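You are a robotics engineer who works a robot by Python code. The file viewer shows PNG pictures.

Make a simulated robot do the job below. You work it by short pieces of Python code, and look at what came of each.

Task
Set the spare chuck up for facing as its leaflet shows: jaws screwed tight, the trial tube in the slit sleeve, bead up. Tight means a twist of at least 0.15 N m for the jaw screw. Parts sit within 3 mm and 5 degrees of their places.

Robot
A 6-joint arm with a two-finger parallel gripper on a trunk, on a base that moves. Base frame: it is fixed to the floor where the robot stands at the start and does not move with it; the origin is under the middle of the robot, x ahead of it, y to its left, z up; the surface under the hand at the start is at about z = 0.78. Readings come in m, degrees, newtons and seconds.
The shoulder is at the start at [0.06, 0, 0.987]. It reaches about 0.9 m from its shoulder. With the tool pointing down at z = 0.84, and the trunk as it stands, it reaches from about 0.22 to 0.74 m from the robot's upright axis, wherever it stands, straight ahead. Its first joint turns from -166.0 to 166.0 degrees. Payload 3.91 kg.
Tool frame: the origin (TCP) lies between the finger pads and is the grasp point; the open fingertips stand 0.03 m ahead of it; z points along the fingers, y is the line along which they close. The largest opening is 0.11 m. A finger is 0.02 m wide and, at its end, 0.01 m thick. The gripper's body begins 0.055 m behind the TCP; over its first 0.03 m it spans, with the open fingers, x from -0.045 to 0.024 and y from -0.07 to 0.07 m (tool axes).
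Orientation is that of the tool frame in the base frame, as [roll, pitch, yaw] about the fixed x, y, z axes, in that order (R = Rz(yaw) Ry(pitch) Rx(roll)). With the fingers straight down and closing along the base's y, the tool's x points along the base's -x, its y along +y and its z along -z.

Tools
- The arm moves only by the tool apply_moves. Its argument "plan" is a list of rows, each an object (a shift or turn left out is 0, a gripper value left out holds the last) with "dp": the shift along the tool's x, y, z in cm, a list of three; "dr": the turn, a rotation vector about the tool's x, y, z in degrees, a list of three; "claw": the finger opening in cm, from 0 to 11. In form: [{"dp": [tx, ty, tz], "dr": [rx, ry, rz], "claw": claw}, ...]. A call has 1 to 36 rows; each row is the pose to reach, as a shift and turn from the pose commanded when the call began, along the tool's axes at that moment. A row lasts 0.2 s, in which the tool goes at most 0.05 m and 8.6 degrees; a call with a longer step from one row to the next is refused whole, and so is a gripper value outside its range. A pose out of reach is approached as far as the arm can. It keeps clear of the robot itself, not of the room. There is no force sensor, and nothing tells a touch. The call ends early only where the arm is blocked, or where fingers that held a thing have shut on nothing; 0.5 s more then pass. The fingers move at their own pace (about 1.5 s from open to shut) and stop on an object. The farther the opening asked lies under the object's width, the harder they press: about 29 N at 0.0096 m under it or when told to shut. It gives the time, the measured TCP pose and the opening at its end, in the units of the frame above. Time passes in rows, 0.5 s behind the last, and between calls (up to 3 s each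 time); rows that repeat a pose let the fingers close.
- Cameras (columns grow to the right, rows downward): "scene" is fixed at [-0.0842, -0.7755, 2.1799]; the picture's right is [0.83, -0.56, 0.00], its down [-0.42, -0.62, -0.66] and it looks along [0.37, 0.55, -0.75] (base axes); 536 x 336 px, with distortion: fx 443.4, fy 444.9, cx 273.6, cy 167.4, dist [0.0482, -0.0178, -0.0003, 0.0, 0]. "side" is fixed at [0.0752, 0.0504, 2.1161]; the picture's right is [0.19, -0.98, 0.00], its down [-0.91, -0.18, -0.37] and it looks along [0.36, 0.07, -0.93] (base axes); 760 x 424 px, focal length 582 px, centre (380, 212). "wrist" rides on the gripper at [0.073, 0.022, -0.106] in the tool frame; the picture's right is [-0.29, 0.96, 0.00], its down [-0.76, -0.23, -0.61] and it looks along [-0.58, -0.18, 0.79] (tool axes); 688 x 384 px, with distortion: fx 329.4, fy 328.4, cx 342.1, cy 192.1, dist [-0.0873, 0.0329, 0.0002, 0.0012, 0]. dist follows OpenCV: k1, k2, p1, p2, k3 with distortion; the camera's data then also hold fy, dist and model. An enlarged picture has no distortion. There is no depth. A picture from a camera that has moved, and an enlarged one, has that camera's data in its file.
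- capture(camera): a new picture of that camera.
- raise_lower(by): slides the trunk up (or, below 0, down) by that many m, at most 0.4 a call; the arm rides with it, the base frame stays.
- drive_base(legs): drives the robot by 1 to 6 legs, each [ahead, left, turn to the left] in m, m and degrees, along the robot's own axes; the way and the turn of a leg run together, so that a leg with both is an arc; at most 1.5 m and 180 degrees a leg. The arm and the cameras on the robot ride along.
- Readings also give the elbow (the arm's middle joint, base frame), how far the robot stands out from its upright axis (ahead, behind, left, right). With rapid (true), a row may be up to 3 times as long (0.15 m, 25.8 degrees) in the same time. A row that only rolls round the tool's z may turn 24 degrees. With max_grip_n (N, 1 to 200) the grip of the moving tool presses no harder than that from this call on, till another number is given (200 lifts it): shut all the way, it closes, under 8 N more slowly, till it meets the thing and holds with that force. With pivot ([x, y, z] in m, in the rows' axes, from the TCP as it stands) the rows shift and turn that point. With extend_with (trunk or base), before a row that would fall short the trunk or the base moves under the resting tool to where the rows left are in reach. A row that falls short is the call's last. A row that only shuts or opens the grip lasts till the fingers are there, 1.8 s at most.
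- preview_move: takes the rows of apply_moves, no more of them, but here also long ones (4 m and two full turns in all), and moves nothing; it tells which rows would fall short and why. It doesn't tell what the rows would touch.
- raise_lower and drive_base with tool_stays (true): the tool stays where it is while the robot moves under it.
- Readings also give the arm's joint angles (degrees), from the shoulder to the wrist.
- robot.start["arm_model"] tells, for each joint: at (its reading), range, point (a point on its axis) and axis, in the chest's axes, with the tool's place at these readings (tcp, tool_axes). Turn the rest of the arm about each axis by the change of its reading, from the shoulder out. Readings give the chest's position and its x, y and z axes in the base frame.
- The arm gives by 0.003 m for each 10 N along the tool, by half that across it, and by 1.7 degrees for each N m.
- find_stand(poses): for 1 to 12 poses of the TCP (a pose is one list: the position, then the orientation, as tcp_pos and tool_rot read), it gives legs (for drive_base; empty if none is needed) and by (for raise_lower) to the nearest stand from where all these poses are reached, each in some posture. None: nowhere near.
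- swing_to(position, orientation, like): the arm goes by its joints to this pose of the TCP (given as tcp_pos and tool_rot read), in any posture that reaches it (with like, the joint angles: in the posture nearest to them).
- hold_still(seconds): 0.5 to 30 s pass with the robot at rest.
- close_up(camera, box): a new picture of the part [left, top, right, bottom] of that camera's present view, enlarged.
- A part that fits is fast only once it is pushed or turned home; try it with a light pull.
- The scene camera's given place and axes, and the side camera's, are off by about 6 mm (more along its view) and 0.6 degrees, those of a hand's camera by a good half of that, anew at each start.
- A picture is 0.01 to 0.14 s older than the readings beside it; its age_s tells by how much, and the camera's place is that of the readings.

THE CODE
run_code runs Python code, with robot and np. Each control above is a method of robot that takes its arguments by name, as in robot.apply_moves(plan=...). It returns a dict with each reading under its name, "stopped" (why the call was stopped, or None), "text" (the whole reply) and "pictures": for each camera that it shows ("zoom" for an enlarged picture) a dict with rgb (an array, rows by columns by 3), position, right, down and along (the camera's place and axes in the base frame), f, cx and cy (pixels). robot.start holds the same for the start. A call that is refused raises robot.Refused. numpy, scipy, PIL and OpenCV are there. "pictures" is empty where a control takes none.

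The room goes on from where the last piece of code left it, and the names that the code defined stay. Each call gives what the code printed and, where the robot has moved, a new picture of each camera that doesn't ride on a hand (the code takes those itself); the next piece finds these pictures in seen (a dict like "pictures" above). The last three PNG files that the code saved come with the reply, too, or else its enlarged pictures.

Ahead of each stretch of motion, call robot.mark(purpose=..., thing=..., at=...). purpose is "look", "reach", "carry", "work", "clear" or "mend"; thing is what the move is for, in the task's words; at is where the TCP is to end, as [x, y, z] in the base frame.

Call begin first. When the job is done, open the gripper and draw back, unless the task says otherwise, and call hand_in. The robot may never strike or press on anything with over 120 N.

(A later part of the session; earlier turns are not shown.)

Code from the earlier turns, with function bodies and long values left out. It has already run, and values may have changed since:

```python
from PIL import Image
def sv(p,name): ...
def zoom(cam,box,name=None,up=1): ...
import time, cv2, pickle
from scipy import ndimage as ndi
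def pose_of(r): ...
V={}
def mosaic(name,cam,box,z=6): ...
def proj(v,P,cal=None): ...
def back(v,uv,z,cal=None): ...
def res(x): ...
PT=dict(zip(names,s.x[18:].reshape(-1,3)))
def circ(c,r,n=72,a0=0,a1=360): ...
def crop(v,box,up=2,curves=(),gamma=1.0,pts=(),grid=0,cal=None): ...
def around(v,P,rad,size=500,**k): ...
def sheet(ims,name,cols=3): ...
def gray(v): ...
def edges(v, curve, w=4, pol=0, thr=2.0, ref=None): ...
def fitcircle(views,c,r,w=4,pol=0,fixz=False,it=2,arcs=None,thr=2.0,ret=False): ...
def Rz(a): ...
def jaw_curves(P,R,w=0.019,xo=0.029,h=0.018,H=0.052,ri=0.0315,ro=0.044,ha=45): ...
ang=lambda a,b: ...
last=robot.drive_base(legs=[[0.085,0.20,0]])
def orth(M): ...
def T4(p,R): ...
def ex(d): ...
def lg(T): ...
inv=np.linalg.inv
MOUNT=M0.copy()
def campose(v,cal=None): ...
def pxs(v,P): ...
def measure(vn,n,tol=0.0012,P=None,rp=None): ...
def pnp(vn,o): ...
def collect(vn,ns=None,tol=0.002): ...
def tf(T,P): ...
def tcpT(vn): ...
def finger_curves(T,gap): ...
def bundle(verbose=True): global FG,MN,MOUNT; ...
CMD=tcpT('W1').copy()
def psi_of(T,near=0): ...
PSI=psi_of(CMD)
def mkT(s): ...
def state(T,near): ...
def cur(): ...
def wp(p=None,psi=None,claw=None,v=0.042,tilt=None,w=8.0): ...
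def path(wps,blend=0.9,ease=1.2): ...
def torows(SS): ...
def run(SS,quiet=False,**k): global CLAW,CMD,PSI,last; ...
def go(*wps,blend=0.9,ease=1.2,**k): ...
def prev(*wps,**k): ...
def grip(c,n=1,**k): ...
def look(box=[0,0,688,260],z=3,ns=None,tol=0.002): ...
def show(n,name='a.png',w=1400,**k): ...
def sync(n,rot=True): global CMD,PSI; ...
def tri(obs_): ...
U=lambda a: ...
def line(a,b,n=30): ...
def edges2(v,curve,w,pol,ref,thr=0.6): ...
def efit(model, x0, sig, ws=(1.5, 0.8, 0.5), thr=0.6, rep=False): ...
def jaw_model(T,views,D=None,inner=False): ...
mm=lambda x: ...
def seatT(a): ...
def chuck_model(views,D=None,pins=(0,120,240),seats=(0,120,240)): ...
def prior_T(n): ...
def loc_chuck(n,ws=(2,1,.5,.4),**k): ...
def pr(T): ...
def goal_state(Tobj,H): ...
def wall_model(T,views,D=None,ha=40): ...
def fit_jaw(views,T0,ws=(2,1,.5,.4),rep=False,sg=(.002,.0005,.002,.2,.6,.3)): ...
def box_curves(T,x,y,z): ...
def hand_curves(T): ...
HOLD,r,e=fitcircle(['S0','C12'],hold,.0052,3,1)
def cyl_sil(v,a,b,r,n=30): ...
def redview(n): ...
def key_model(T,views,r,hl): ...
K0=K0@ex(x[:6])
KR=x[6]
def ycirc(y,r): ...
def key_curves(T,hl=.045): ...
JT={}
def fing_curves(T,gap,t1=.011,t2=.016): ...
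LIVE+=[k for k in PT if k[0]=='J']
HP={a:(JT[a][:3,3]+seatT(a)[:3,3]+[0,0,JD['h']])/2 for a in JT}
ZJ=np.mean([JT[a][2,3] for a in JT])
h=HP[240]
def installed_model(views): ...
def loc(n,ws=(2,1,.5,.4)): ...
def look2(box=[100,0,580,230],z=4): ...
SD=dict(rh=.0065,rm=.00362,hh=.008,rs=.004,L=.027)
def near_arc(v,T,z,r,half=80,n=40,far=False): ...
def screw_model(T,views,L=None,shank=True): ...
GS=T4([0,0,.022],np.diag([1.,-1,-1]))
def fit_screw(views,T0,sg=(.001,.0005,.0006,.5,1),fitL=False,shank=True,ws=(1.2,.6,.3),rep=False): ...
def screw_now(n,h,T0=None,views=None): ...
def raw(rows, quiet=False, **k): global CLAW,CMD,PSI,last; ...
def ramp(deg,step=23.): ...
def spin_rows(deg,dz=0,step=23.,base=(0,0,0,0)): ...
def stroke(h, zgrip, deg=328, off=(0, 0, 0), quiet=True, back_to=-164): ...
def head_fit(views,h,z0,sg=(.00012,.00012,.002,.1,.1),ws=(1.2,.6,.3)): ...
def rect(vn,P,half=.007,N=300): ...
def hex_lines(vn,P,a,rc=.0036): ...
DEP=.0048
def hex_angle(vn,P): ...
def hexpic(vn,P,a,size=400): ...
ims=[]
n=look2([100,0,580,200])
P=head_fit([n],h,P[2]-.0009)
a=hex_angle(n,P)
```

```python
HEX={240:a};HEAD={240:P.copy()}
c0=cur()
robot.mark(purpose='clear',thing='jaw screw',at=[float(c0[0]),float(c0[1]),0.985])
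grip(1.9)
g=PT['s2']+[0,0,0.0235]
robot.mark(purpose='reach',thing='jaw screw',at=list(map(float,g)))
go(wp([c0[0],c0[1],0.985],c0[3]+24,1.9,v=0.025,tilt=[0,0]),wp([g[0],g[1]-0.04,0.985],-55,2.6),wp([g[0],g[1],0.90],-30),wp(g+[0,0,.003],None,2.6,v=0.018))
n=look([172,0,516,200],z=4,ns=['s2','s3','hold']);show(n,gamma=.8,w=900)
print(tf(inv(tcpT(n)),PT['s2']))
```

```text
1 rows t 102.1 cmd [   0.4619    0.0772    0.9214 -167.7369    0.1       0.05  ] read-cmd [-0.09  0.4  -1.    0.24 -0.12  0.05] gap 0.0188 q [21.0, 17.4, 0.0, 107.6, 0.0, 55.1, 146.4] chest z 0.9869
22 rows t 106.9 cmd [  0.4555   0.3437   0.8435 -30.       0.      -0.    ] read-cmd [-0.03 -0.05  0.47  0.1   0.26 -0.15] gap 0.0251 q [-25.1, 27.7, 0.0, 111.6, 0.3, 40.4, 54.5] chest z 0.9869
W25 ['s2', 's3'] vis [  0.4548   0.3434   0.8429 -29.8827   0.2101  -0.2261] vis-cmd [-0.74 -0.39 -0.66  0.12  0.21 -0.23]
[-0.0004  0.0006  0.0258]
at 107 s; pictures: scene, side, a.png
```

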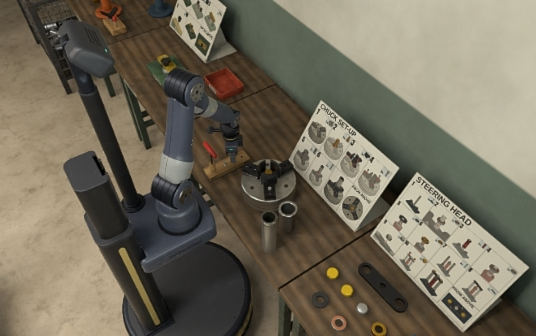

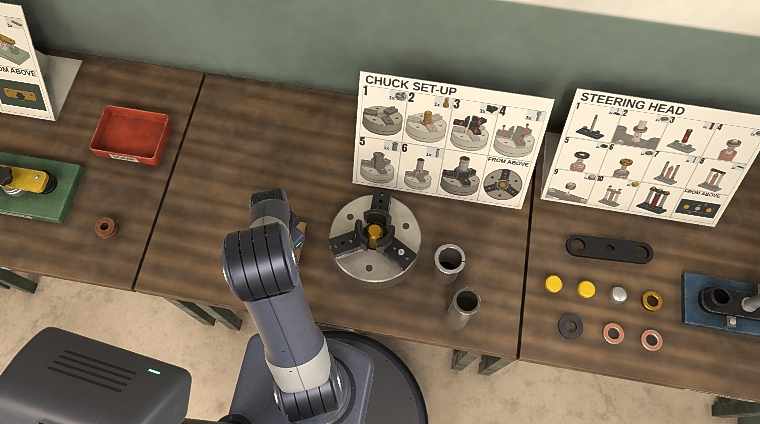

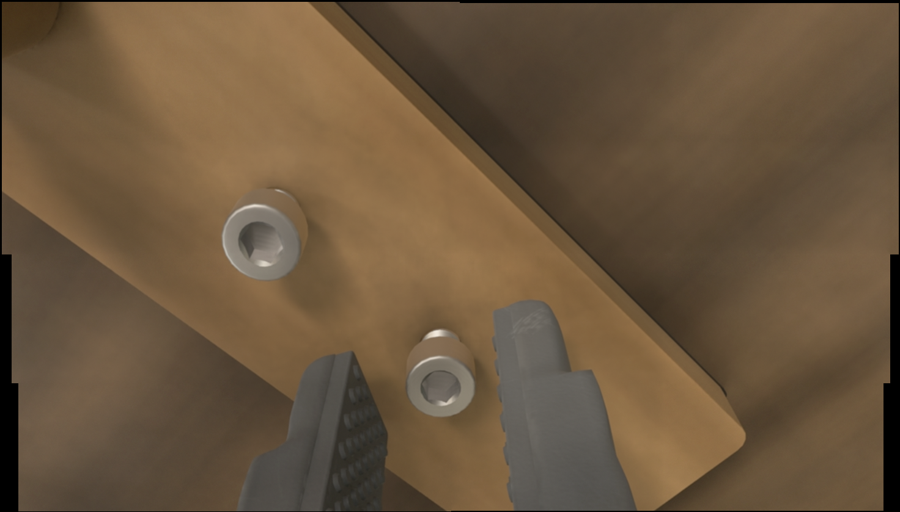

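```python
mosaic('S4','side',[335,215,461,286]);mosaic('C18','scene',[185,100,314,211])
P=head_fit(['S4','C18'],HP[240],ZJ+.008,sg=(.001,.001,.002,.1,.1));print('screw1',(P-HP[240])*1e3,(P-seatT(240)[:3,3])*1e3)
around('C18',tf(tcpT(n),[.03,0,-.07]),.09,800,gamma=.7,curves=hand_curves(tcpT(n))[-2:]).save('b.png');nH=n
sync(n)
g=PT['s2']+[0,0,0.0225]
go(wp(g,-30,2.0,v=0.004,tilt=[0,0]),ease=0.6);grip(0)
LIVE.remove('s2')
h=HP[0];hov=np.array([h[0],h[1],0.952])
robot.mark(purpose='carry',thing='jaw screw',at=[float(h[0]),float(h[1]),0.926])
go(wp(g+[0,0,.035],v=0.018),wp([g[0]+.035,g[1]-0.03,0.98],5),wp([h[0],h[1],1.0],80,tilt=[0,0]),wp(hov,90.75,v=0.016))
n=look2()
mosaic('C19','scene',[245,140,334,196])
TS=fit_screw([n,'C19'],tcpT(n)@GS,rep=True)
tip=tf(TS,[0,0,-.008-SD['L']]);print('in hand',pr(inv(GS)@inv(tcpT(n))@TS),'tip-hole',(tip-h)*1e3,(tip-JT[0][:3,3])*1e3)
sheet([around(v,tf(TS,[0,0,-.018]),.025,600,curves=[m[1] for m in screw_model(TS,[v])+jaw_model(JT[0],[v])],gamma=.7) for v in(n,'C19')],'a.png')
```

```text
screw1 [-0.0373 -0.1027  8.2018] [-0.06   -0.0693 26.0118]
2 rows t 107.8 cmd [  0.4555   0.3437   0.8395 -30.       0.      -0.    ] read-cmd [-1.33 -0.35  1.47  0.   -0.21  0.24] gap 0.0201 q [-25.3, 28.5, 0.0, 111.2, -0.1, 40.6, 55.0] chest z 0.9876
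1 rows t 108.3 cmd [  0.4555   0.3437   0.8395 -30.       0.      -0.    ] read-cmd [ 1.47  1.35  0.87  0.1  -0.21  0.24] gap 0.012 q [-25.4, 28.6, 0.0, 111.0, -0.2, 40.6, 55.2] chest z 0.9876
20 rows t 112.8 cmd [ 0.5736  0.1432  0.952  90.75    0.     -0.    ] read-cmd [ 0.77  0.97  1.    0.15 -0.31  0.4 ] gap 0.012 q [7.0, 27.0, 0.0, 87.4, -0.3, 65.8, -98.0] chest z 0.9876
W26 loc dx [-0.61 -0.74 -0.22] [-0.12 -0.04 -0.06] vis [ 0.5753  0.1447  0.9525 91.0029 -0.2785  0.479 ] vis-cmd [ 1.7   1.48  0.47  0.25 -0.28  0.48]
inl [(32, 0.3), (17, -0.4), (26, -0.3), (17, -0.3), (18, -0.5), (30, 0.1), (23, 0.1), (23, 0.4), (27, -0.1), (17, -0.0), (20, 0.2), (30, 0.0)]
in hand (array([ 0.15, -0.34,  0.52]), array([ 1.45,  0.34, -0.  ])) tip-hole [1.7407 1.2728 7.9417] [1.4613 1.2414 7.9853]
at 113 s; pictures: scene, side, b.png, a.png
```

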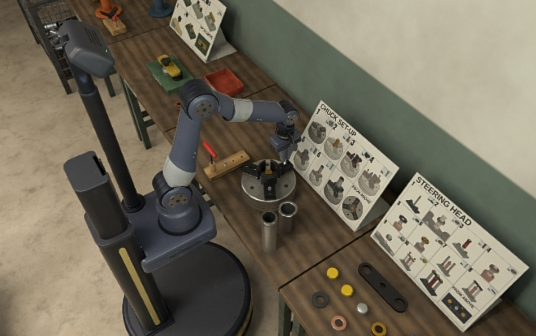

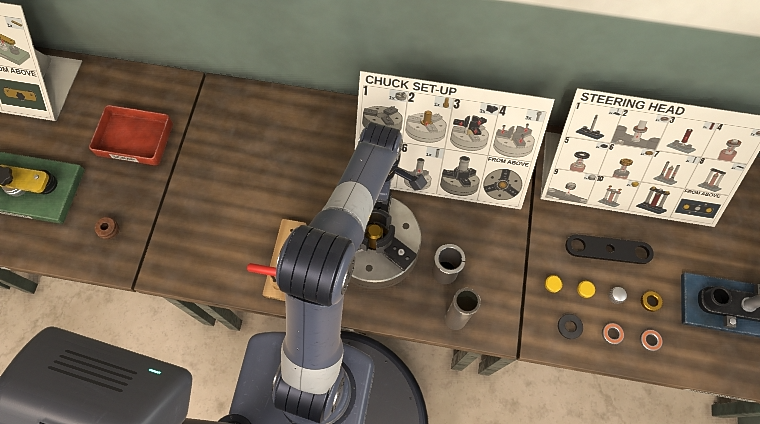

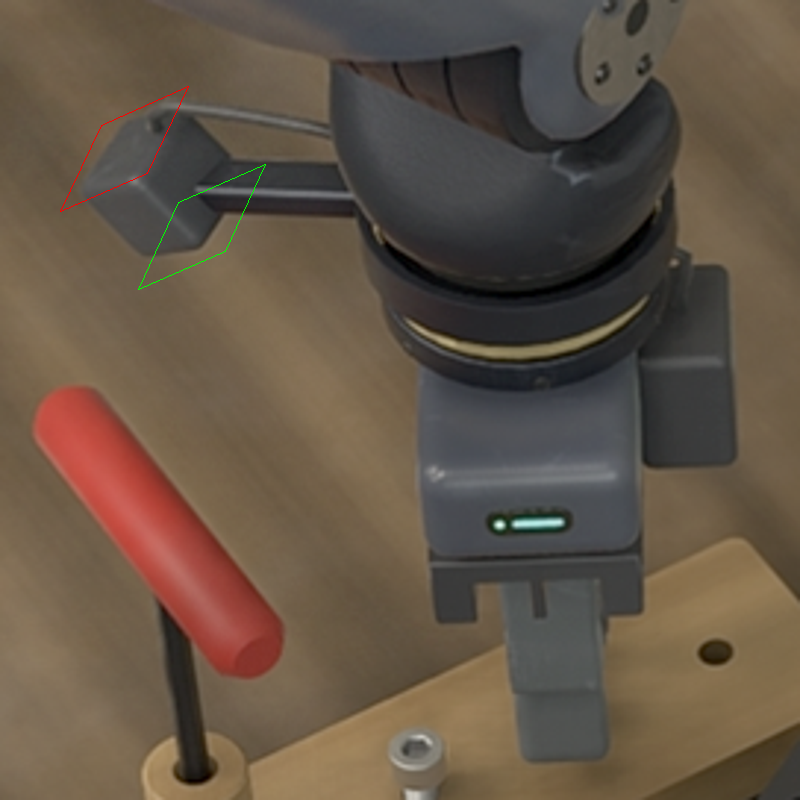

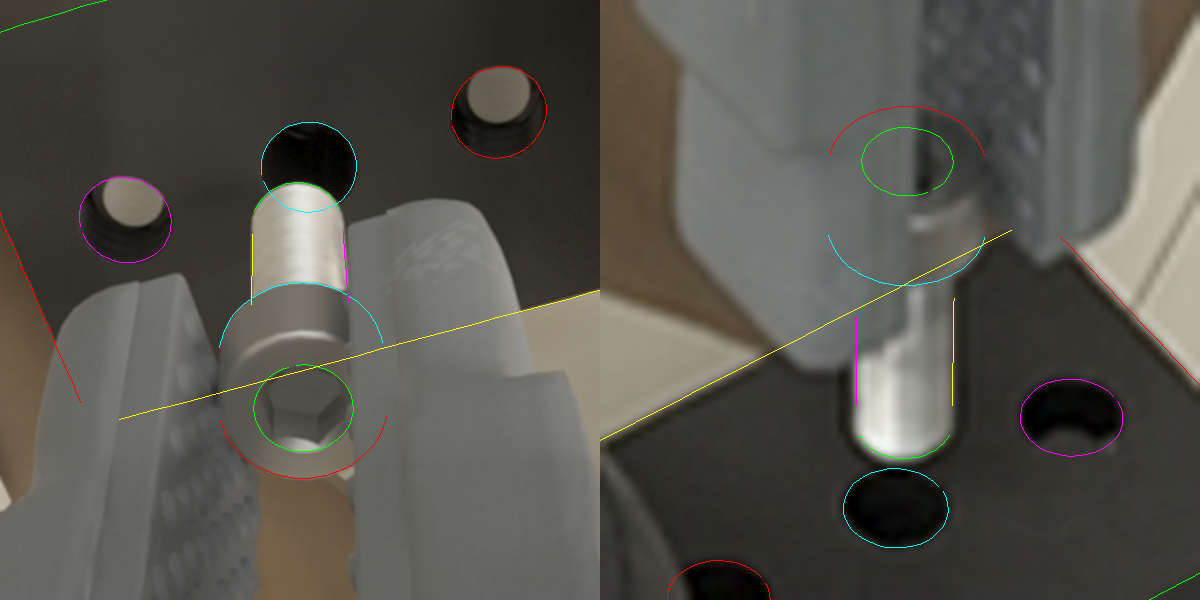

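```python
HS=inv(tcpT(n))@TS
sync(n);c0=cur();d=((h+JT[0][:3,3])/2-tip)*[1,1,0]
go(wp(c0[:3]+d-[0,0,.005],v=0.004),wp(c0[:3]+d-[0,0,.0115],v=0.004),blend=.4,ease=.8)
n=look2([100,0,580,200])
TS=fit_screw([n],tcpT(n)@HS,shank=False);tip=tf(TS,[0,0,-.008-SD['L']]);print('in hand',pr(inv(HS)@inv(tcpT(n))@TS),'tip-hole',(tip-h)*1e3)
around(n,tf(TS,[0,0,-.018]),.022,500,gamma=.7).save('a.png')
```

```text
4 rows t 113.9 cmd [ 0.5737  0.1435  0.941  91.0029 -0.2785  0.479 ] read-cmd [-0.33 -0.15  1.63 -0.1  -0.03 -0.08] gap 0.012 q [7.2, 27.7, 0.0, 88.5, -0.3, 63.9, -98.1] chest z 0.9876
W27 loc dx [ 0.64 -0.44  0.6 ] [-0.01 -0.09 -0.07] vis [ 0.5738  0.1429  0.9416 90.9336 -0.182   0.3428] vis-cmd [ 0.12 -0.55  0.65 -0.07  0.1  -0.14]
in hand (array([ 0.13, -0.1 ,  0.31]), array([ 0.19, -0.43,  0.  ])) tip-hole [ 0.399  -0.816  -2.5999]
at 114 s; pictures: scene, side, a.png
```

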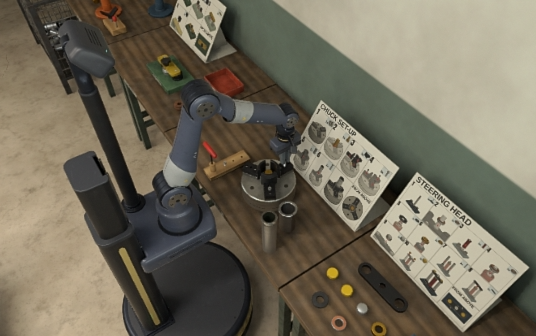

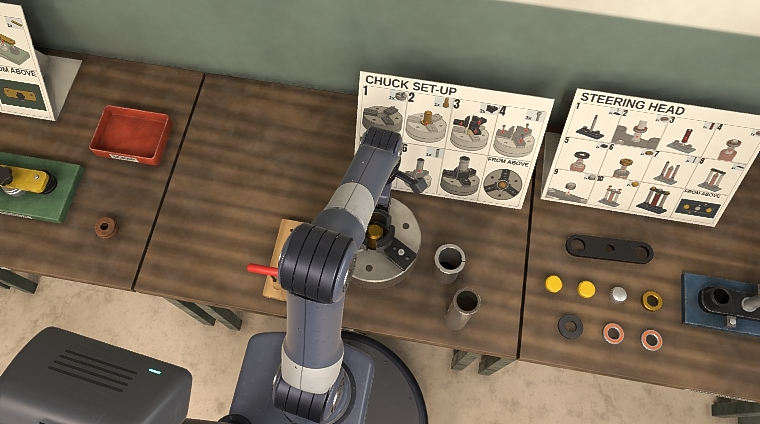

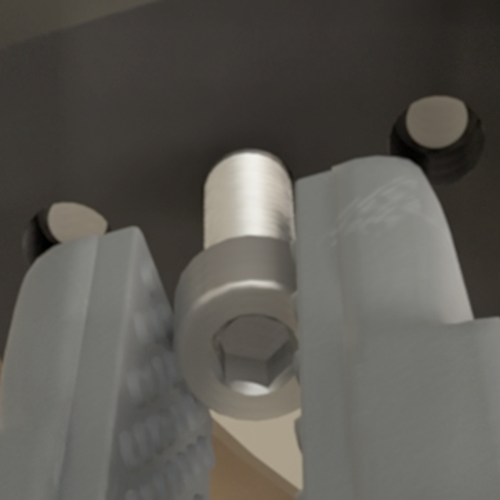

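```python
h=HP[0]=seatT(0)[:3,3]*[1,1,0]+[0.0001,0,ZJ]
go(wp([h[0],h[1]+.0002,0.9238],v=0.006,tilt=[-.1,0.15]),ease=.8)
n=look2([100,0,580,200]);P=head_fit([n],h,ZJ+.0143);a=hex_angle(n,P);print(n,(P-h)*1e3,a);TS=screw_now(n,h)
around(n,P,.022,500,gamma=.7).save('a.png')
```

```text
4 rows t 114.9 cmd [ 0.5734  0.1434  0.9238 91.0029 -0.1     0.15  ] read-cmd [-0.15 -0.8   3.4  -0.1   0.3  -0.05] gap 0.0114 q [7.4, 29.1, 0.0, 89.7, 0.1, 61.3, -98.5] chest z 0.9878
W28 loc dx [ 0.01 -0.65  0.53] [-0.03 -0.13 -0.15] vis [ 0.5737  0.1428  0.926  90.9968  0.3198  0.1591] vis-cmd [ 0.22 -0.61  2.25 -0.01  0.42  0.01]
W28 [ 0.0666 -0.0867 14.2011] 32.5
in hand (array([ 0.32, -0.3 ,  0.89]), array([ 1.31,  0.12, -0.  ])) head top - hole [-0.1329 -0.6181 15.1526]
at 115 s; pictures: scene, side, a.png
```

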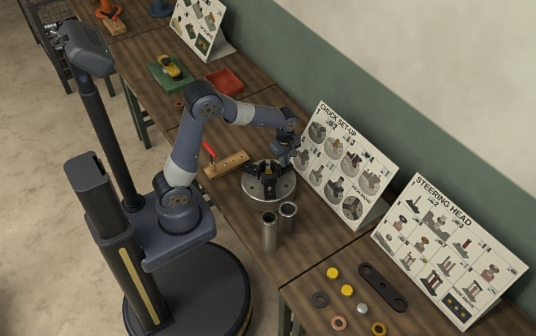

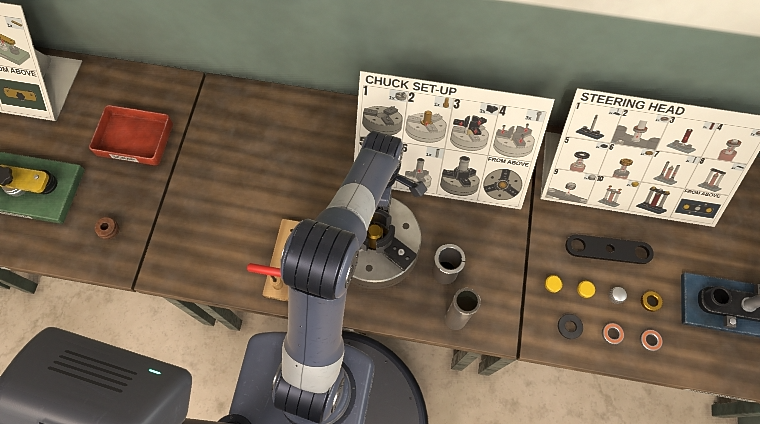

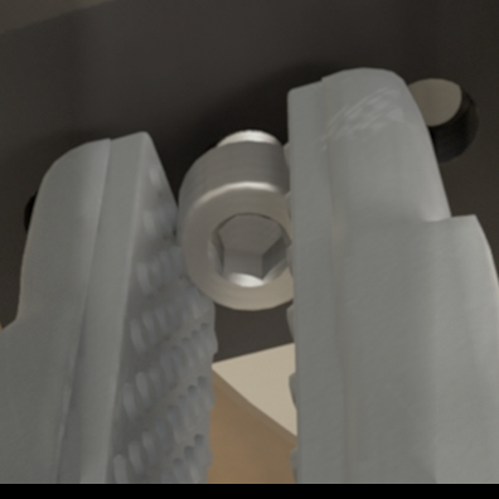

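```python
def rundown(h,P,a):
    ims=[];tot=0
    robot.mark(purpose='work',thing='jaw screw',at=[float(h[0]),float(h[1]),0.9214])
    deg=164-last['joint angles'][6];raw(spin_rows(deg),True);off=np.zeros(3)
    for k in range(5):
        tot+=deg;z0=P[2];a0=a
        n=look2([100,0,580,200]);P=head_fit([n],h,z0-deg/360*.00125);a=hex_angle(n,P);print('  ',n,'turned',round(tot),'head',np.round((P-h)*1e3,2),'hex',a,'free',round((a0-deg)%60,1),'gap',last['finger_gap']);ims.append(hexpic(n,P,a,280))
        if z0-P[2]<0.0004 or last['stopped']: print('no progress');break
        if k==4: break
        off=0.5*off+0.5*(state(tcpT(n),PSI)-cur())[:3]*[1,1,0]*0.6
        deg=328;stroke(h,max(P[2]+.0232,ZJ+.0327),off=off)
    sheet(ims,'a.png',5);return P,a,tot,off
P,a,tot,off=rundown(h,P,a)
```

```text
W29 loc dx [ 0.9   0.16 -0.78] [ 0.09 -0.13 -0.25] vis [   0.5736    0.1433    0.9252 -171.228     0.279    -0.2121] vis-cmd [ 0.1  -0.1   1.37  0.27  0.38 -0.36]
   W29 turned 262 head [ 0.03  0.02 13.33] hex 5.5 free 10.0 gap 0.0114
W30 loc dx [ 0.77 -0.01 -0.28] [ 0.09 -0.14 -0.05] vis [   0.5728    0.1432    0.9257 -172.1343   -0.0614    0.0857] vis-cmd [-0.6   0.02  0.49 -0.24  0.04 -0.06]
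   W30 turned 590 head [ 0.08  0.01 12.24] hex 41.5 free 37.5 gap 0.0123
W31 loc dx [0.8  0.7  0.66] [-0.05 -0.1  -0.03] vis [   0.5737    0.1433    0.9245 -171.613     0.0596   -0.284 ] vis-cmd [ 0.14  0.08  0.41 -0.42  0.16 -0.43]
   W31 turned 918 head [ 0.08 -0.01 11.12] hex 14.0 free 13.5 gap 0.0119
W32 loc dx [ 0.18  0.12 -0.77] [ 0.02 -0.11 -0.06] vis [   0.5734    0.1432    0.9233 -171.4627    0.2309    0.138 ] vis-cmd [-0.11  0.02  0.36 -0.27  0.33 -0.01]
   W32 turned 1246 head [0.09 0.03 9.97] hex 54.0 free 46.0 gap 0.0118
W33 loc dx [ 0.67  0.   -0.08] [-0.03 -0.08 -0.03] vis [   0.5732    0.1432    0.9224 -171.8709    0.2818   -0.1248] vis-cmd [-0.27 -0.01  0.6  -0.37  0.38 -0.27]
   W33 turned 1574 head [0.09 0.02 8.84] hex 22.5 free 26.0 gap 0.0118
at 151 s; pictures: scene, side, a.png
```

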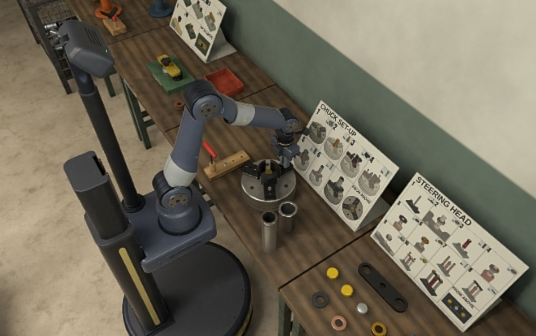

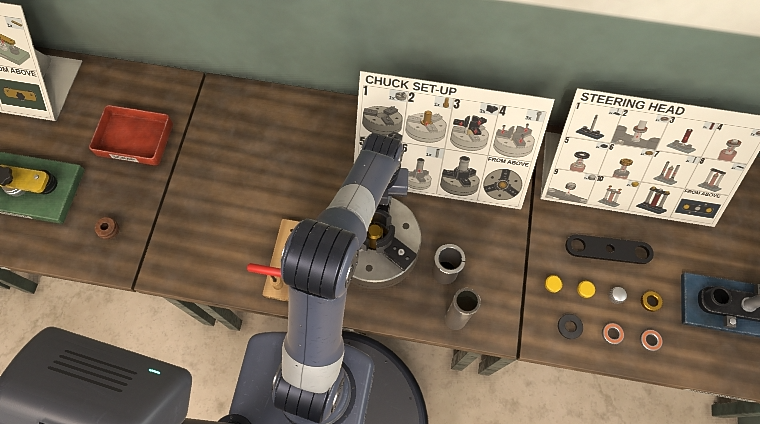

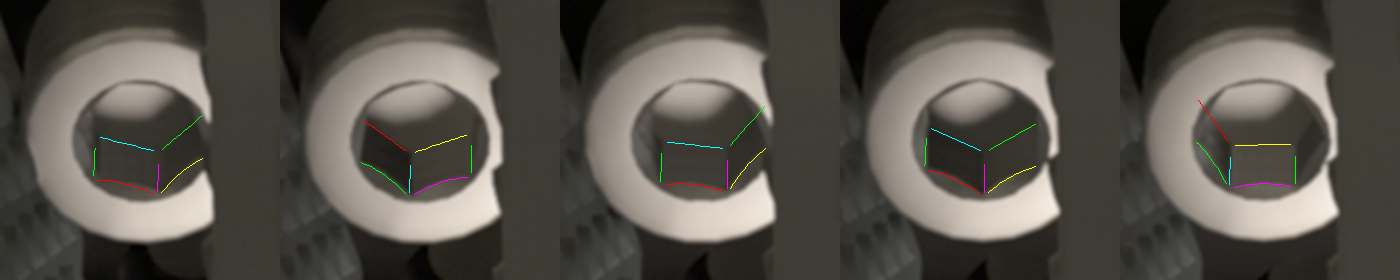

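```python
a0=a
stroke(h,ZJ+.0325,deg=255,off=off,quiet=False)
n=look2([100,0,580,200]);P=head_fit([n],h,P[2]-.0007);a=hex_angle(n,P);print(n,(P-h)*1e3,a,'free turning would give',(a0-255)%60)
sheet([hexpic(n,P,a,400),around(n,P,.022,400,gamma=.7)],'a.png')
```

```text
30 rows t 158.3 cmd [  0.5735   0.1432   0.9214 -98.4971  -0.1      0.15  ] read-cmd [-1.3  -0.78  0.71  0.1   0.06 -0.45] gap 0.0116 q7 90.8
W34 loc dx [-0.39  1.09  0.6 ] [ 0.15 -0.07 -0.09] vis [  0.5732   0.1422   0.9218 -98.3982  -0.0268  -0.136 ] vis-cmd [-0.28 -0.95  0.37  0.1   0.07 -0.29]
W34 [0.0427 0.0652 7.8115] 27.5 free turning would give 7.5
at 158 s; pictures: scene, side, a.png
```

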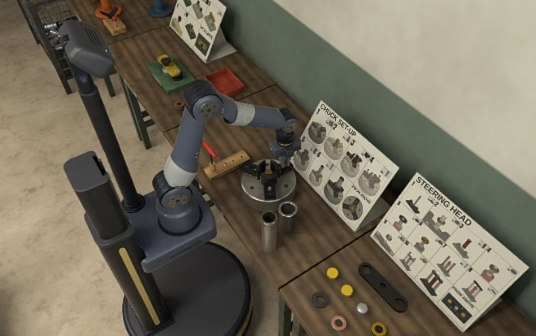

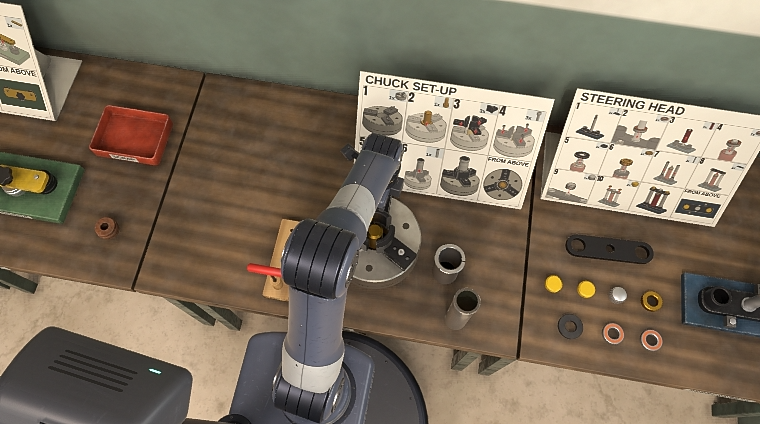

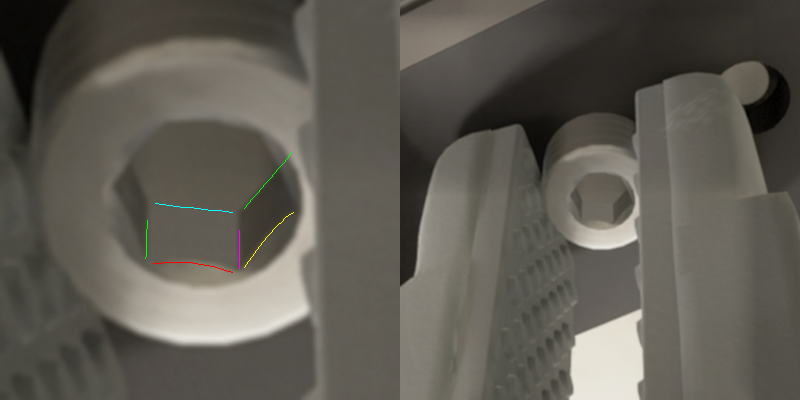

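```python
HEX[0]=a;HEAD[0]=P.copy()
c0=cur()
robot.mark(purpose='clear',thing='jaw screw',at=[float(c0[0]),float(c0[1]),0.985])
grip(1.9)
g=PT['s3']+[0,0,0.023]
robot.mark(purpose='reach',thing='jaw screw',at=list(map(float,g)))
go(wp([c0[0],c0[1],0.985],c0[3]+22,1.9,v=0.025,tilt=[0,0]),wp([g[0]+.012,g[1]-0.01,0.985],10,2.6),wp([g[0]+.002,g[1],0.89],10,v=0.035),wp(g+[0,0,.005],None,2.6,v=0.015))
n=look([172,0,516,200],z=4,ns=['s3','hold'])
print(tf(inv(tcpT(n)),PT['s3']))
mosaic('C20','scene',[185,100,314,211]);mosaic('S5','side',[315,180,441,290])
sheet([around('C20',tf(tcpT(n),[.03,0,-.05]),.09,700,gamma=.7,curves=key_curves(K0)),around(n,PT['s3'],.04,700,gamma=.7)],'a.png')
```

```text
1 rows t 159.0 cmd [  0.5735   0.1432   0.9214 -98.4971  -0.1      0.15  ] read-cmd [-2.5  -1.68  0.81  0.1  -0.04 -0.43] gap 0.0185 q [7.4, 29.1, 0.0, 90.6, 0.1, 60.0, 90.9] chest z 0.9872
21 rows t 163.5 cmd [ 0.4154  0.3435  0.845  10.      0.     -0.    ] read-cmd [ 0.8  -0.42  0.49 -0.3  -0.06 -0.21] gap 0.0248 q [-28.3, 23.7, 0.0, 117.9, -0.3, 38.1, 18.6] chest z 0.9875
W35 ['hold'] vis [ 0.4163  0.3428  0.8429  9.7556 -0.0316 -0.2836] vis-cmd [ 0.88 -0.7  -2.07 -0.24 -0.03 -0.28]
[0.0009 0.0009 0.0259]
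at 163 s; pictures: scene, side, a.png
```

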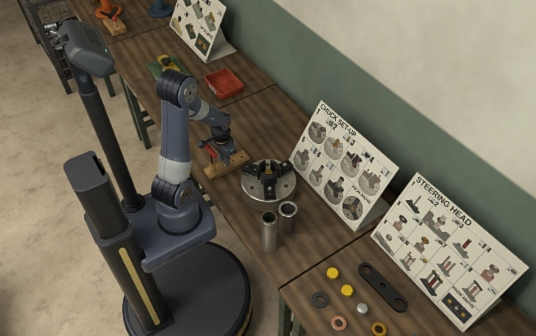

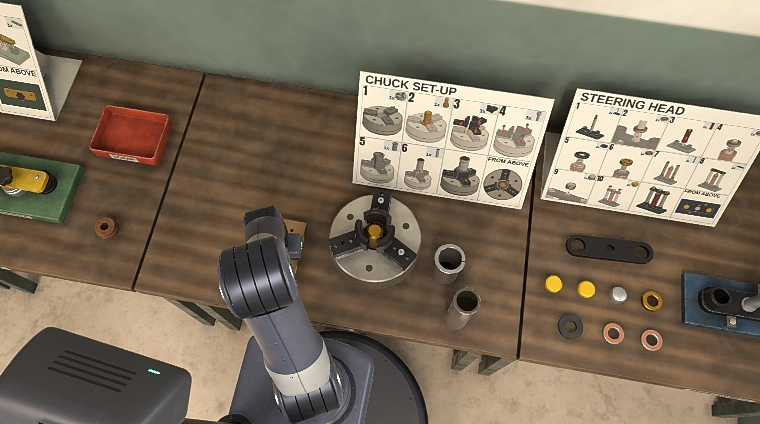

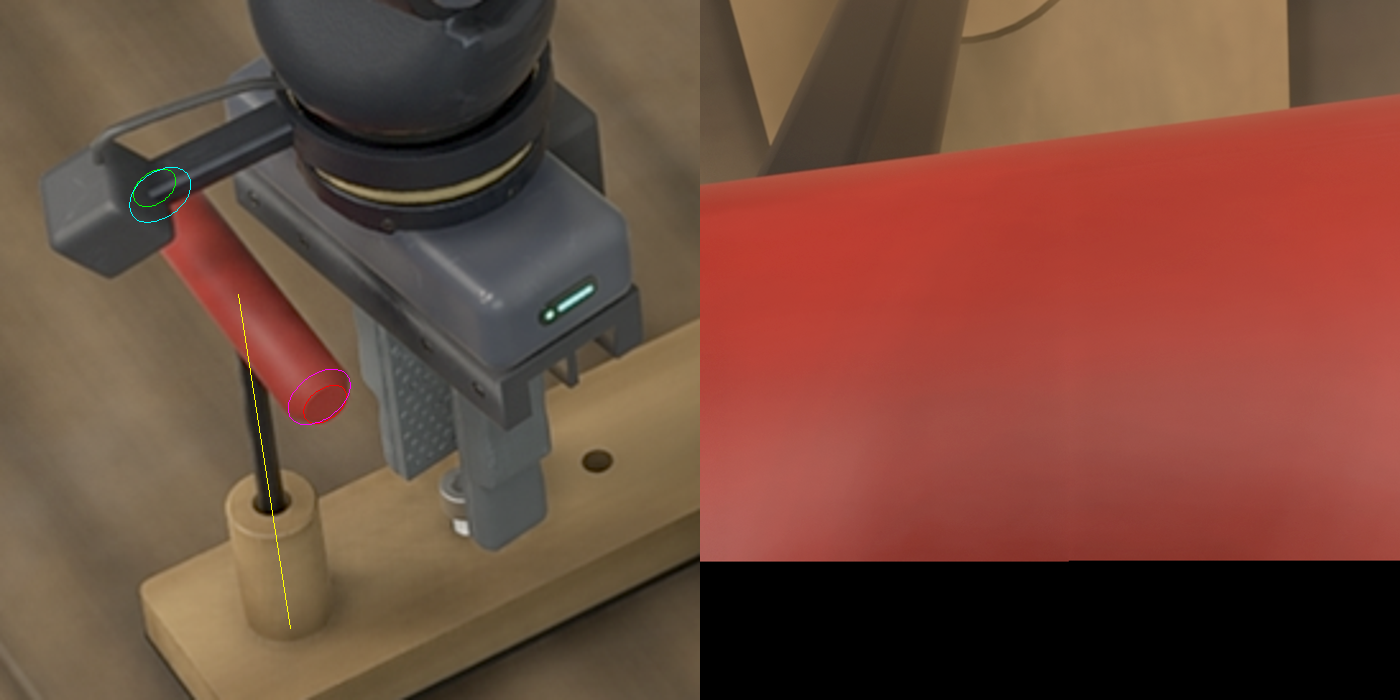

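```python
v=V[n];T0=prior_T(n);print(state(T0,PSI))
print(fitcircle(['S0','C12'],HOLD-[0,0,.0005],.012,3,0))
nr=redview(n)
def pad_model(T,gap,views):
    y=gap/2+.0009;L=[]
    for vv in views:
        o=tf(inv(T),campose(V[vv])[0]);s=-np.sign(o[1])
        L.append((vv,tf(T,line([.008,s*y,.03],[-.006,s*y,.03],30)),0,tf(T,[0,s*y,0])))
    return L
def m(x):
    T=T0@ex(x);v['T']=V[nr]['T']=T@MOUNT
    return [(n,circ(HOLD,.00513,60),1,HOLD)]+cyl_sil(nr,tf(K0,[0,-.004,0]),tf(K0,[0,.02,0]),KR)+pad_model(T,.0248,['C20'])
x,sd=efit(m,np.zeros(6),[.0006]*3+[np.radians(.07)]*3,(1.5,.8,.4),rep=True);mm_=m(x);print(x,sd,state(tcpT(n),PSI),tf(inv(tcpT(n)),PT['s3']))
h_,w_=v['rgb'].shape[:2]
sheet([crop(n,[0,0,w_,h_],.6,curves=[q[1] for q in mm_],gamma=.6),around('C20',PT['s3'],.03,600,curves=fing_curves(tcpT(n),.0266),gamma=.7)],'a.png')
```

```text
[ 0.4162  0.3431  0.8443  9.7323 -0.0436 -0.245 ]
(array([0.3606, 0.3434, 0.8435]), np.float64(0.012026222588748468), np.float64(0.06789650012876264))
inl [(44, -0.4), (0, None), (24, -0.0), (30, 0.1)]
[ 0.0002 -0.0001 -0.0005 -0.0006  0.0018  0.0002] [0.     0.     0.0002 0.0012 0.0006 0.0008] [ 0.416   0.343   0.8448  9.7193 -0.0256 -0.1397] [0.0005 0.0007 0.0278]
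at 163 s; pictures: a.png
```

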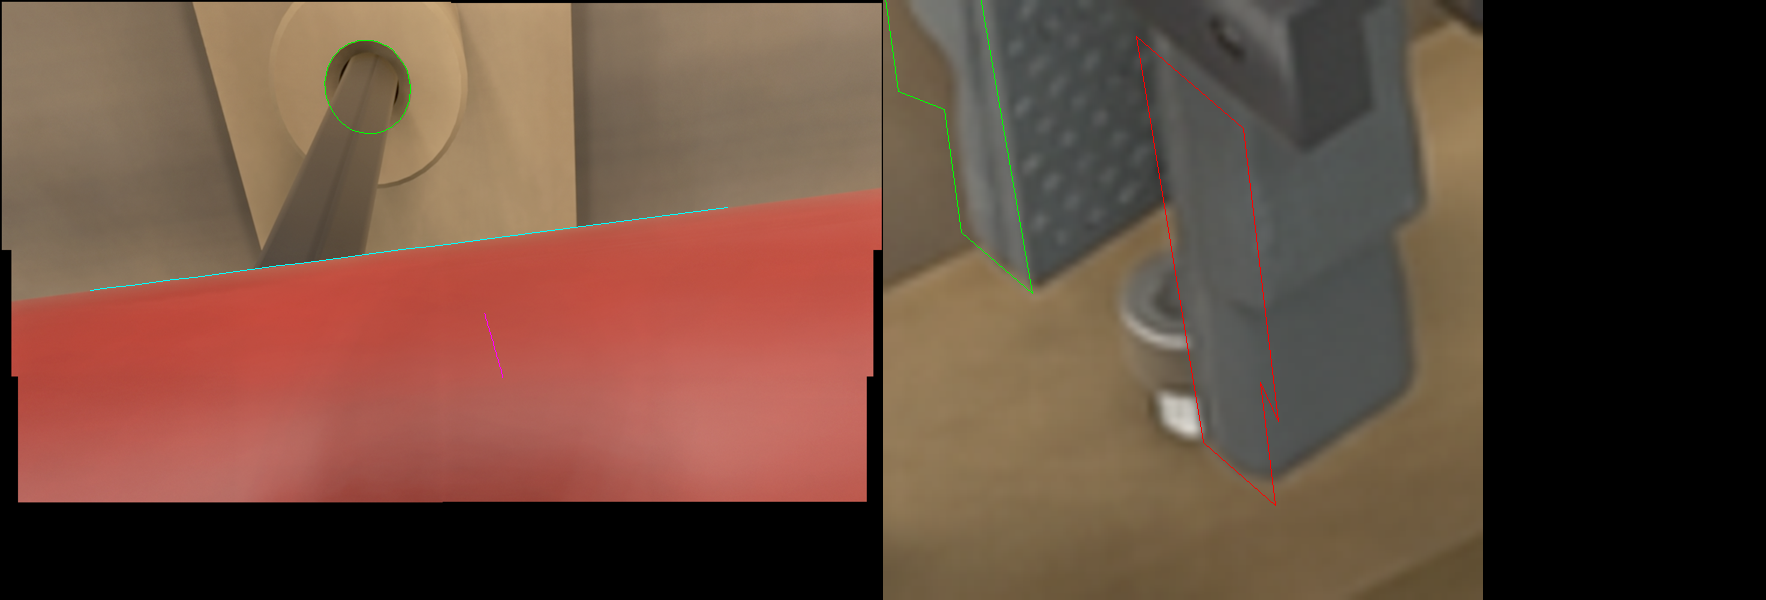

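```python
nK=n;sync(n)
go(wp(g,10,2.0,v=0.004,tilt=[0,-.05]),ease=0.6);grip(0)
LIVE.remove('s3')
h=HP[120];hov=np.array([h[0],h[1],0.952])
robot.mark(purpose='carry',thing='jaw screw',at=[float(h[0]),float(h[1]),0.926])
go(wp(g+[0,0,.03],v=0.018),wp(g+[.004,0,.085],v=0.03),wp([h[0]-.006,h[1]+.03,0.985],62),wp([h[0],h[1],0.975],78,tilt=[0,0]),wp(hov,80,v=0.014))
n=look2()
mosaic('C21','scene',[215,140,304,196])
TS=fit_screw([n,'C21'],tcpT(n)@T4([0,0,.0228],GS[:3,:3]),rep=True)
tip=tf(TS,[0,0,-.008-SD['L']]);print('in hand',pr(inv(GS)@inv(tcpT(n))@TS),'tip-hole',(tip-h)*1e3,(tip-JT[120][:3,3])*1e3)
sheet([around(v,tf(TS,[0,0,-.018]),.025,600,curves=[m[1] for m in screw_model(TS,[v])+jaw_model(JT[120],[v])],gamma=.7) for v in(n,'C21')],'a.png')
```

```text
2 rows t 164.4 cmd [ 0.4154  0.3435  0.84   10.      0.     -0.05  ] read-cmd [-1.    1.18  1.09  0.2  -0.03 -0.36] gap 0.0198 q [-28.6, 24.4, 0.0, 118.1, -0.3, 37.2, 18.5] chest z 0.9875
1 rows t 165.0 cmd [ 0.4154  0.3435  0.84   10.      0.     -0.05  ] read-cmd [-1.3   0.98  0.79  0.2  -0.14 -0.28] gap 0.0122 q [-28.6, 24.5, 0.0, 118.1, -0.4, 37.2, 18.5] chest z 0.9875
15 rows t 168.4 cmd [ 0.4601  0.2065  0.952  80.      0.     -0.    ] read-cmd [-0.25  0.52  0.   -0.    0.28 -0.15] gap 0.0122 q [-1.4, 10.3, 0.0, 109.6, 0.3, 59.9, -78.9] chest z 0.9875
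W36 loc dx [ 0.67  0.59 -0.4 ] [ 0.01 -0.08 -0.1 ] vis [ 0.4593  0.2066  0.9519 80.092   0.3689 -0.1578] vis-cmd [-0.76  0.15 -0.05  0.09  0.37 -0.16]
inl [(33, 0.1), (24, -0.7), (25, -0.4), (15, -0.4), (18, -0.6), (30, 0.0), (26, 0.7), (19, 0.0), (27, -0.2), (15, 0.2), (20, -0.1), (30, 0.1)]
in hand (array([-0.29, -0.22,  0.19]), array([ 0.83,  0.03, -0.  ])) tip-hole [-0.3017  0.7681  6.9769] [-0.3526  0.9463  6.9194]
at 168 s; pictures: scene, side, a.png
```

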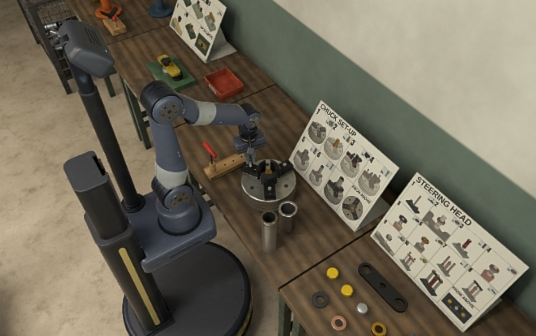

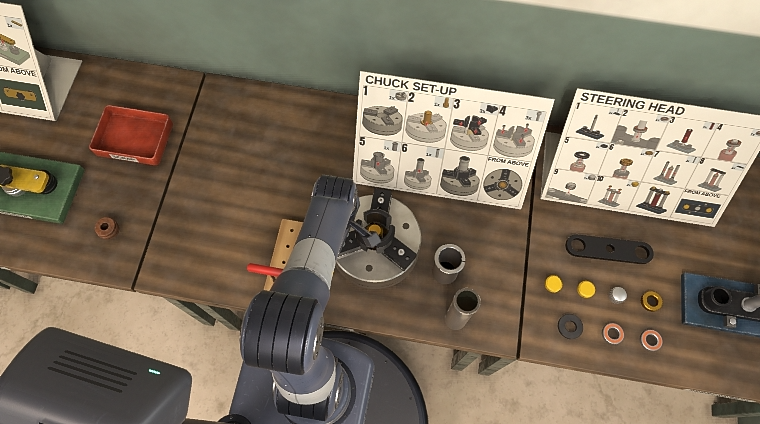

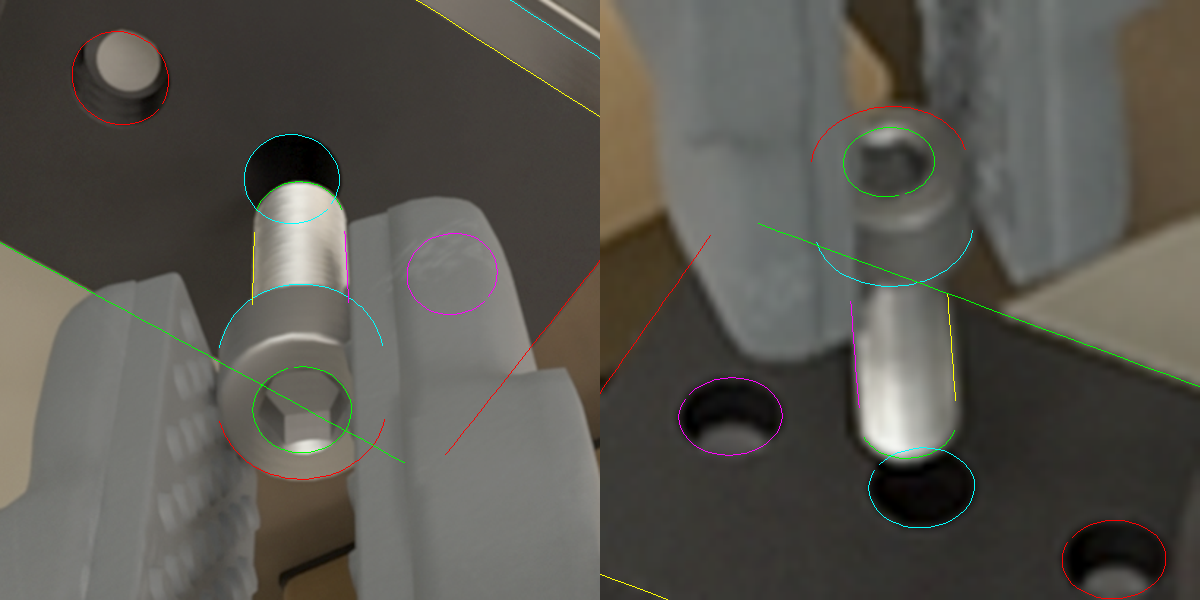

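```python
HS=inv(tcpT(n))@TS
sync(n);c0=cur();d=np.array([.00045,-.0007,0])
go(wp(c0[:3]+d-[0,0,.0045],v=0.004),wp(c0[:3]+d-[0,0,.011],v=0.004),blend=.4,ease=.8)
n=look2([100,0,580,200])
TS=fit_screw([n],tcpT(n)@HS,shank=False);tip=tf(TS,[0,0,-.008-SD['L']]);print('in hand',pr(inv(HS)@inv(tcpT(n))@TS),'tip-hole',(tip-h)*1e3)
if tip[2]-h[2]<-.0025:
    h=HP[120]=seatT(120)[:3,3]*[1,1,0]+[0.0,0,ZJ]
    go(wp([h[0],h[1],0.9238],v=0.006,tilt=[.15,-.05]),ease=.8)
    n=look2([100,0,580,200]);P=head_fit([n],h,ZJ+.0143);a=hex_angle(n,P);print(n,(P-h)*1e3,a);TS=screw_now(n,h)
around(n,TS[:3,3],.022,400,gamma=.7).save('a.png')
```

```text
4 rows t 169.5 cmd [ 0.4597  0.2059  0.9409 80.092   0.3689 -0.1578] read-cmd [ 0.36 -0.33 -0.35 -0.09  0.01 -0.01] gap 0.0122 q [-1.1, 11.5, 0.0, 110.5, 0.3, 57.8, -79.2] chest z 0.9875
W37 loc dx [ 0.42  0.42 -0.57] [ 0.04 -0.05 -0.05] vis [ 0.4596  0.2054  0.9413 80.0393  0.3704 -0.2548] vis-cmd [-0.17 -0.51  0.34 -0.05  0.   -0.1 ]
in hand (array([ 0.17, -0.09,  0.38]), array([ 0.15, -0.36,  0.  ])) tip-hole [-0.0067 -0.8161 -3.3025]
4 rows t 170.7 cmd [ 0.46    0.2067  0.9238 80.092   0.15   -0.05  ] read-cmd [-0.6  -1.06  3.1  -0.09  0.13 -0.1 ] gap 0.0122 q [-1.2, 13.3, 0.0, 111.6, 0.3, 55.0, -79.1] chest z 0.9877
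W38 loc dx [ 0.07 -0.58 -0.29] [ 0.08 -0.07 -0.08] vis [ 0.4597  0.2058  0.9266 80.0007  0.3627 -0.2278] vis-cmd [-0.27 -0.86  2.85 -0.09  0.21 -0.18]
W38 [-0.0819 -0.053  14.2894] 39.5
in hand (array([-0.  , -0.31,  0.62]), array([ 0.83, -0.19, -0.  ])) head top - hole [-0.4904 -0.6696 15.4858]
at 171 s; pictures: scene, side, a.png
```

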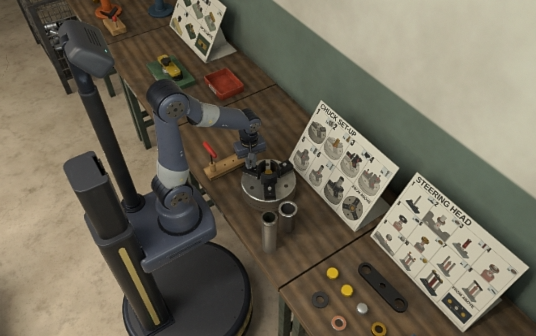

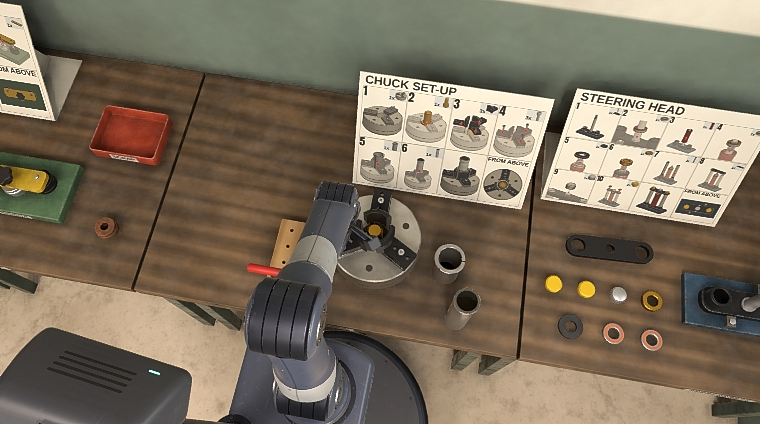

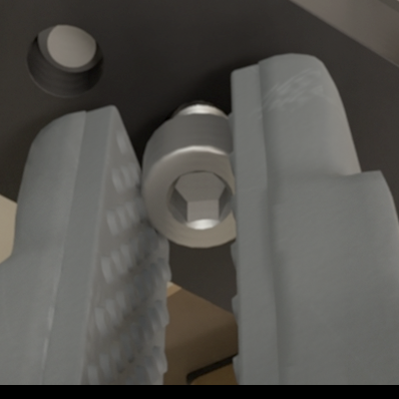

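```python
P,a,tot,off=rundown(h,P,a)
if tot>1500:
    a0=a;deg=1830-tot
    stroke(h,ZJ+.0326,deg=deg,off=off,quiet=False)
    n=look2([100,0,580,200]);P=head_fit([n],h,P[2]-.0008);a=hex_angle(n,P);print(n,(P-h)*1e3,a,'free turning would give',(a0-deg)%60)
    sheet([hexpic(n,P,a,400),around(n,P,.022,400,gamma=.7)],'b.png')
v=V[nK];crop(nK,[400,0,800,480],2,gamma=.55,curves=[tf(K0,[[*(.00346*U(t))[:2],z] for z in(-.01,-.085)]) for t in(90,150,210,270)]).save('c.png')
```

```text
W39 loc dx [ 0.13  0.37 -0.2 ] [-0.13  0.06  0.01] vis [   0.4604    0.2072    0.9256 -162.8198   -0.2098   -0.2709] vis-cmd [ 0.37  0.51  1.8   0.19 -0.36 -0.22]
   W39 turned 243 head [ 0.04  0.16 13.46] hex 34.5 free 36.4 gap 0.0122
W40 loc dx [0.28 0.48 0.07] [-0.12  0.04 -0.05] vis [   0.4601    0.207     0.9251 -162.8929   -0.0999   -0.3322] vis-cmd [ 0.2   0.48 -0.21 -0.18 -0.25 -0.28]
   W40 turned 571 head [ 0.09  0.12 12.51] hex 9.0 free 6.5 gap 0.0114
W41 loc dx [ 0.47  0.17 -0.77] [-0.11  0.06 -0.06] vis [   0.4601    0.207     0.9244 -162.5186   -0.0456   -0.3513] vis-cmd [ 0.18  0.55  0.09 -0.11 -0.2  -0.3 ]
   W41 turned 899 head [ 0.07  0.15 11.27] hex 39.0 free 41.0 gap 0.0119
W42 loc dx [ 0.49 -0.16 -0.33] [-0.12  0.06 -0.03] vis [   0.4599    0.2069    0.9239 -162.6409   -0.0761   -0.3689] vis-cmd [ 0.04  0.52  0.79 -0.03 -0.23 -0.32]
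   W42 turned 1227 head [ 0.09  0.11 10.16] hex 12.0 free 11.0 gap 0.0114
W43 loc dx [ 0.23  0.01 -0.32] [-0.11  0.05 -0.05] vis [   0.4602    0.207     0.9219 -162.6836    0.0558   -0.0647] vis-cmd [ 0.26  0.6  -0.1   0.02 -0.09 -0.01]
   W43 turned 1555 head [0.07 0.13 8.96] hex 42.5 free 44.0 gap 0.0121
31 rows t 213.3 cmd [   0.4599    0.2064    0.9214 -109.808     0.15     -0.05  ] read-cmd [-0.14 -0.47  0.78  0.31 -0.21  0.18] gap 0.0121 q7 110.8
W44 loc dx [-0.23 -0.32  0.37] [-0.02  0.04 -0.03] vis [   0.4597    0.2064    0.9215 -109.4383   -0.0354    0.0876] vis-cmd [-0.22 -0.01  0.06  0.37 -0.19  0.14]
W44 [-0.0035  0.0868  7.8474] 31.5 free turning would give 7.599999999999909
at 213 s; pictures: scene, side, a.png, b.png, c.png
```

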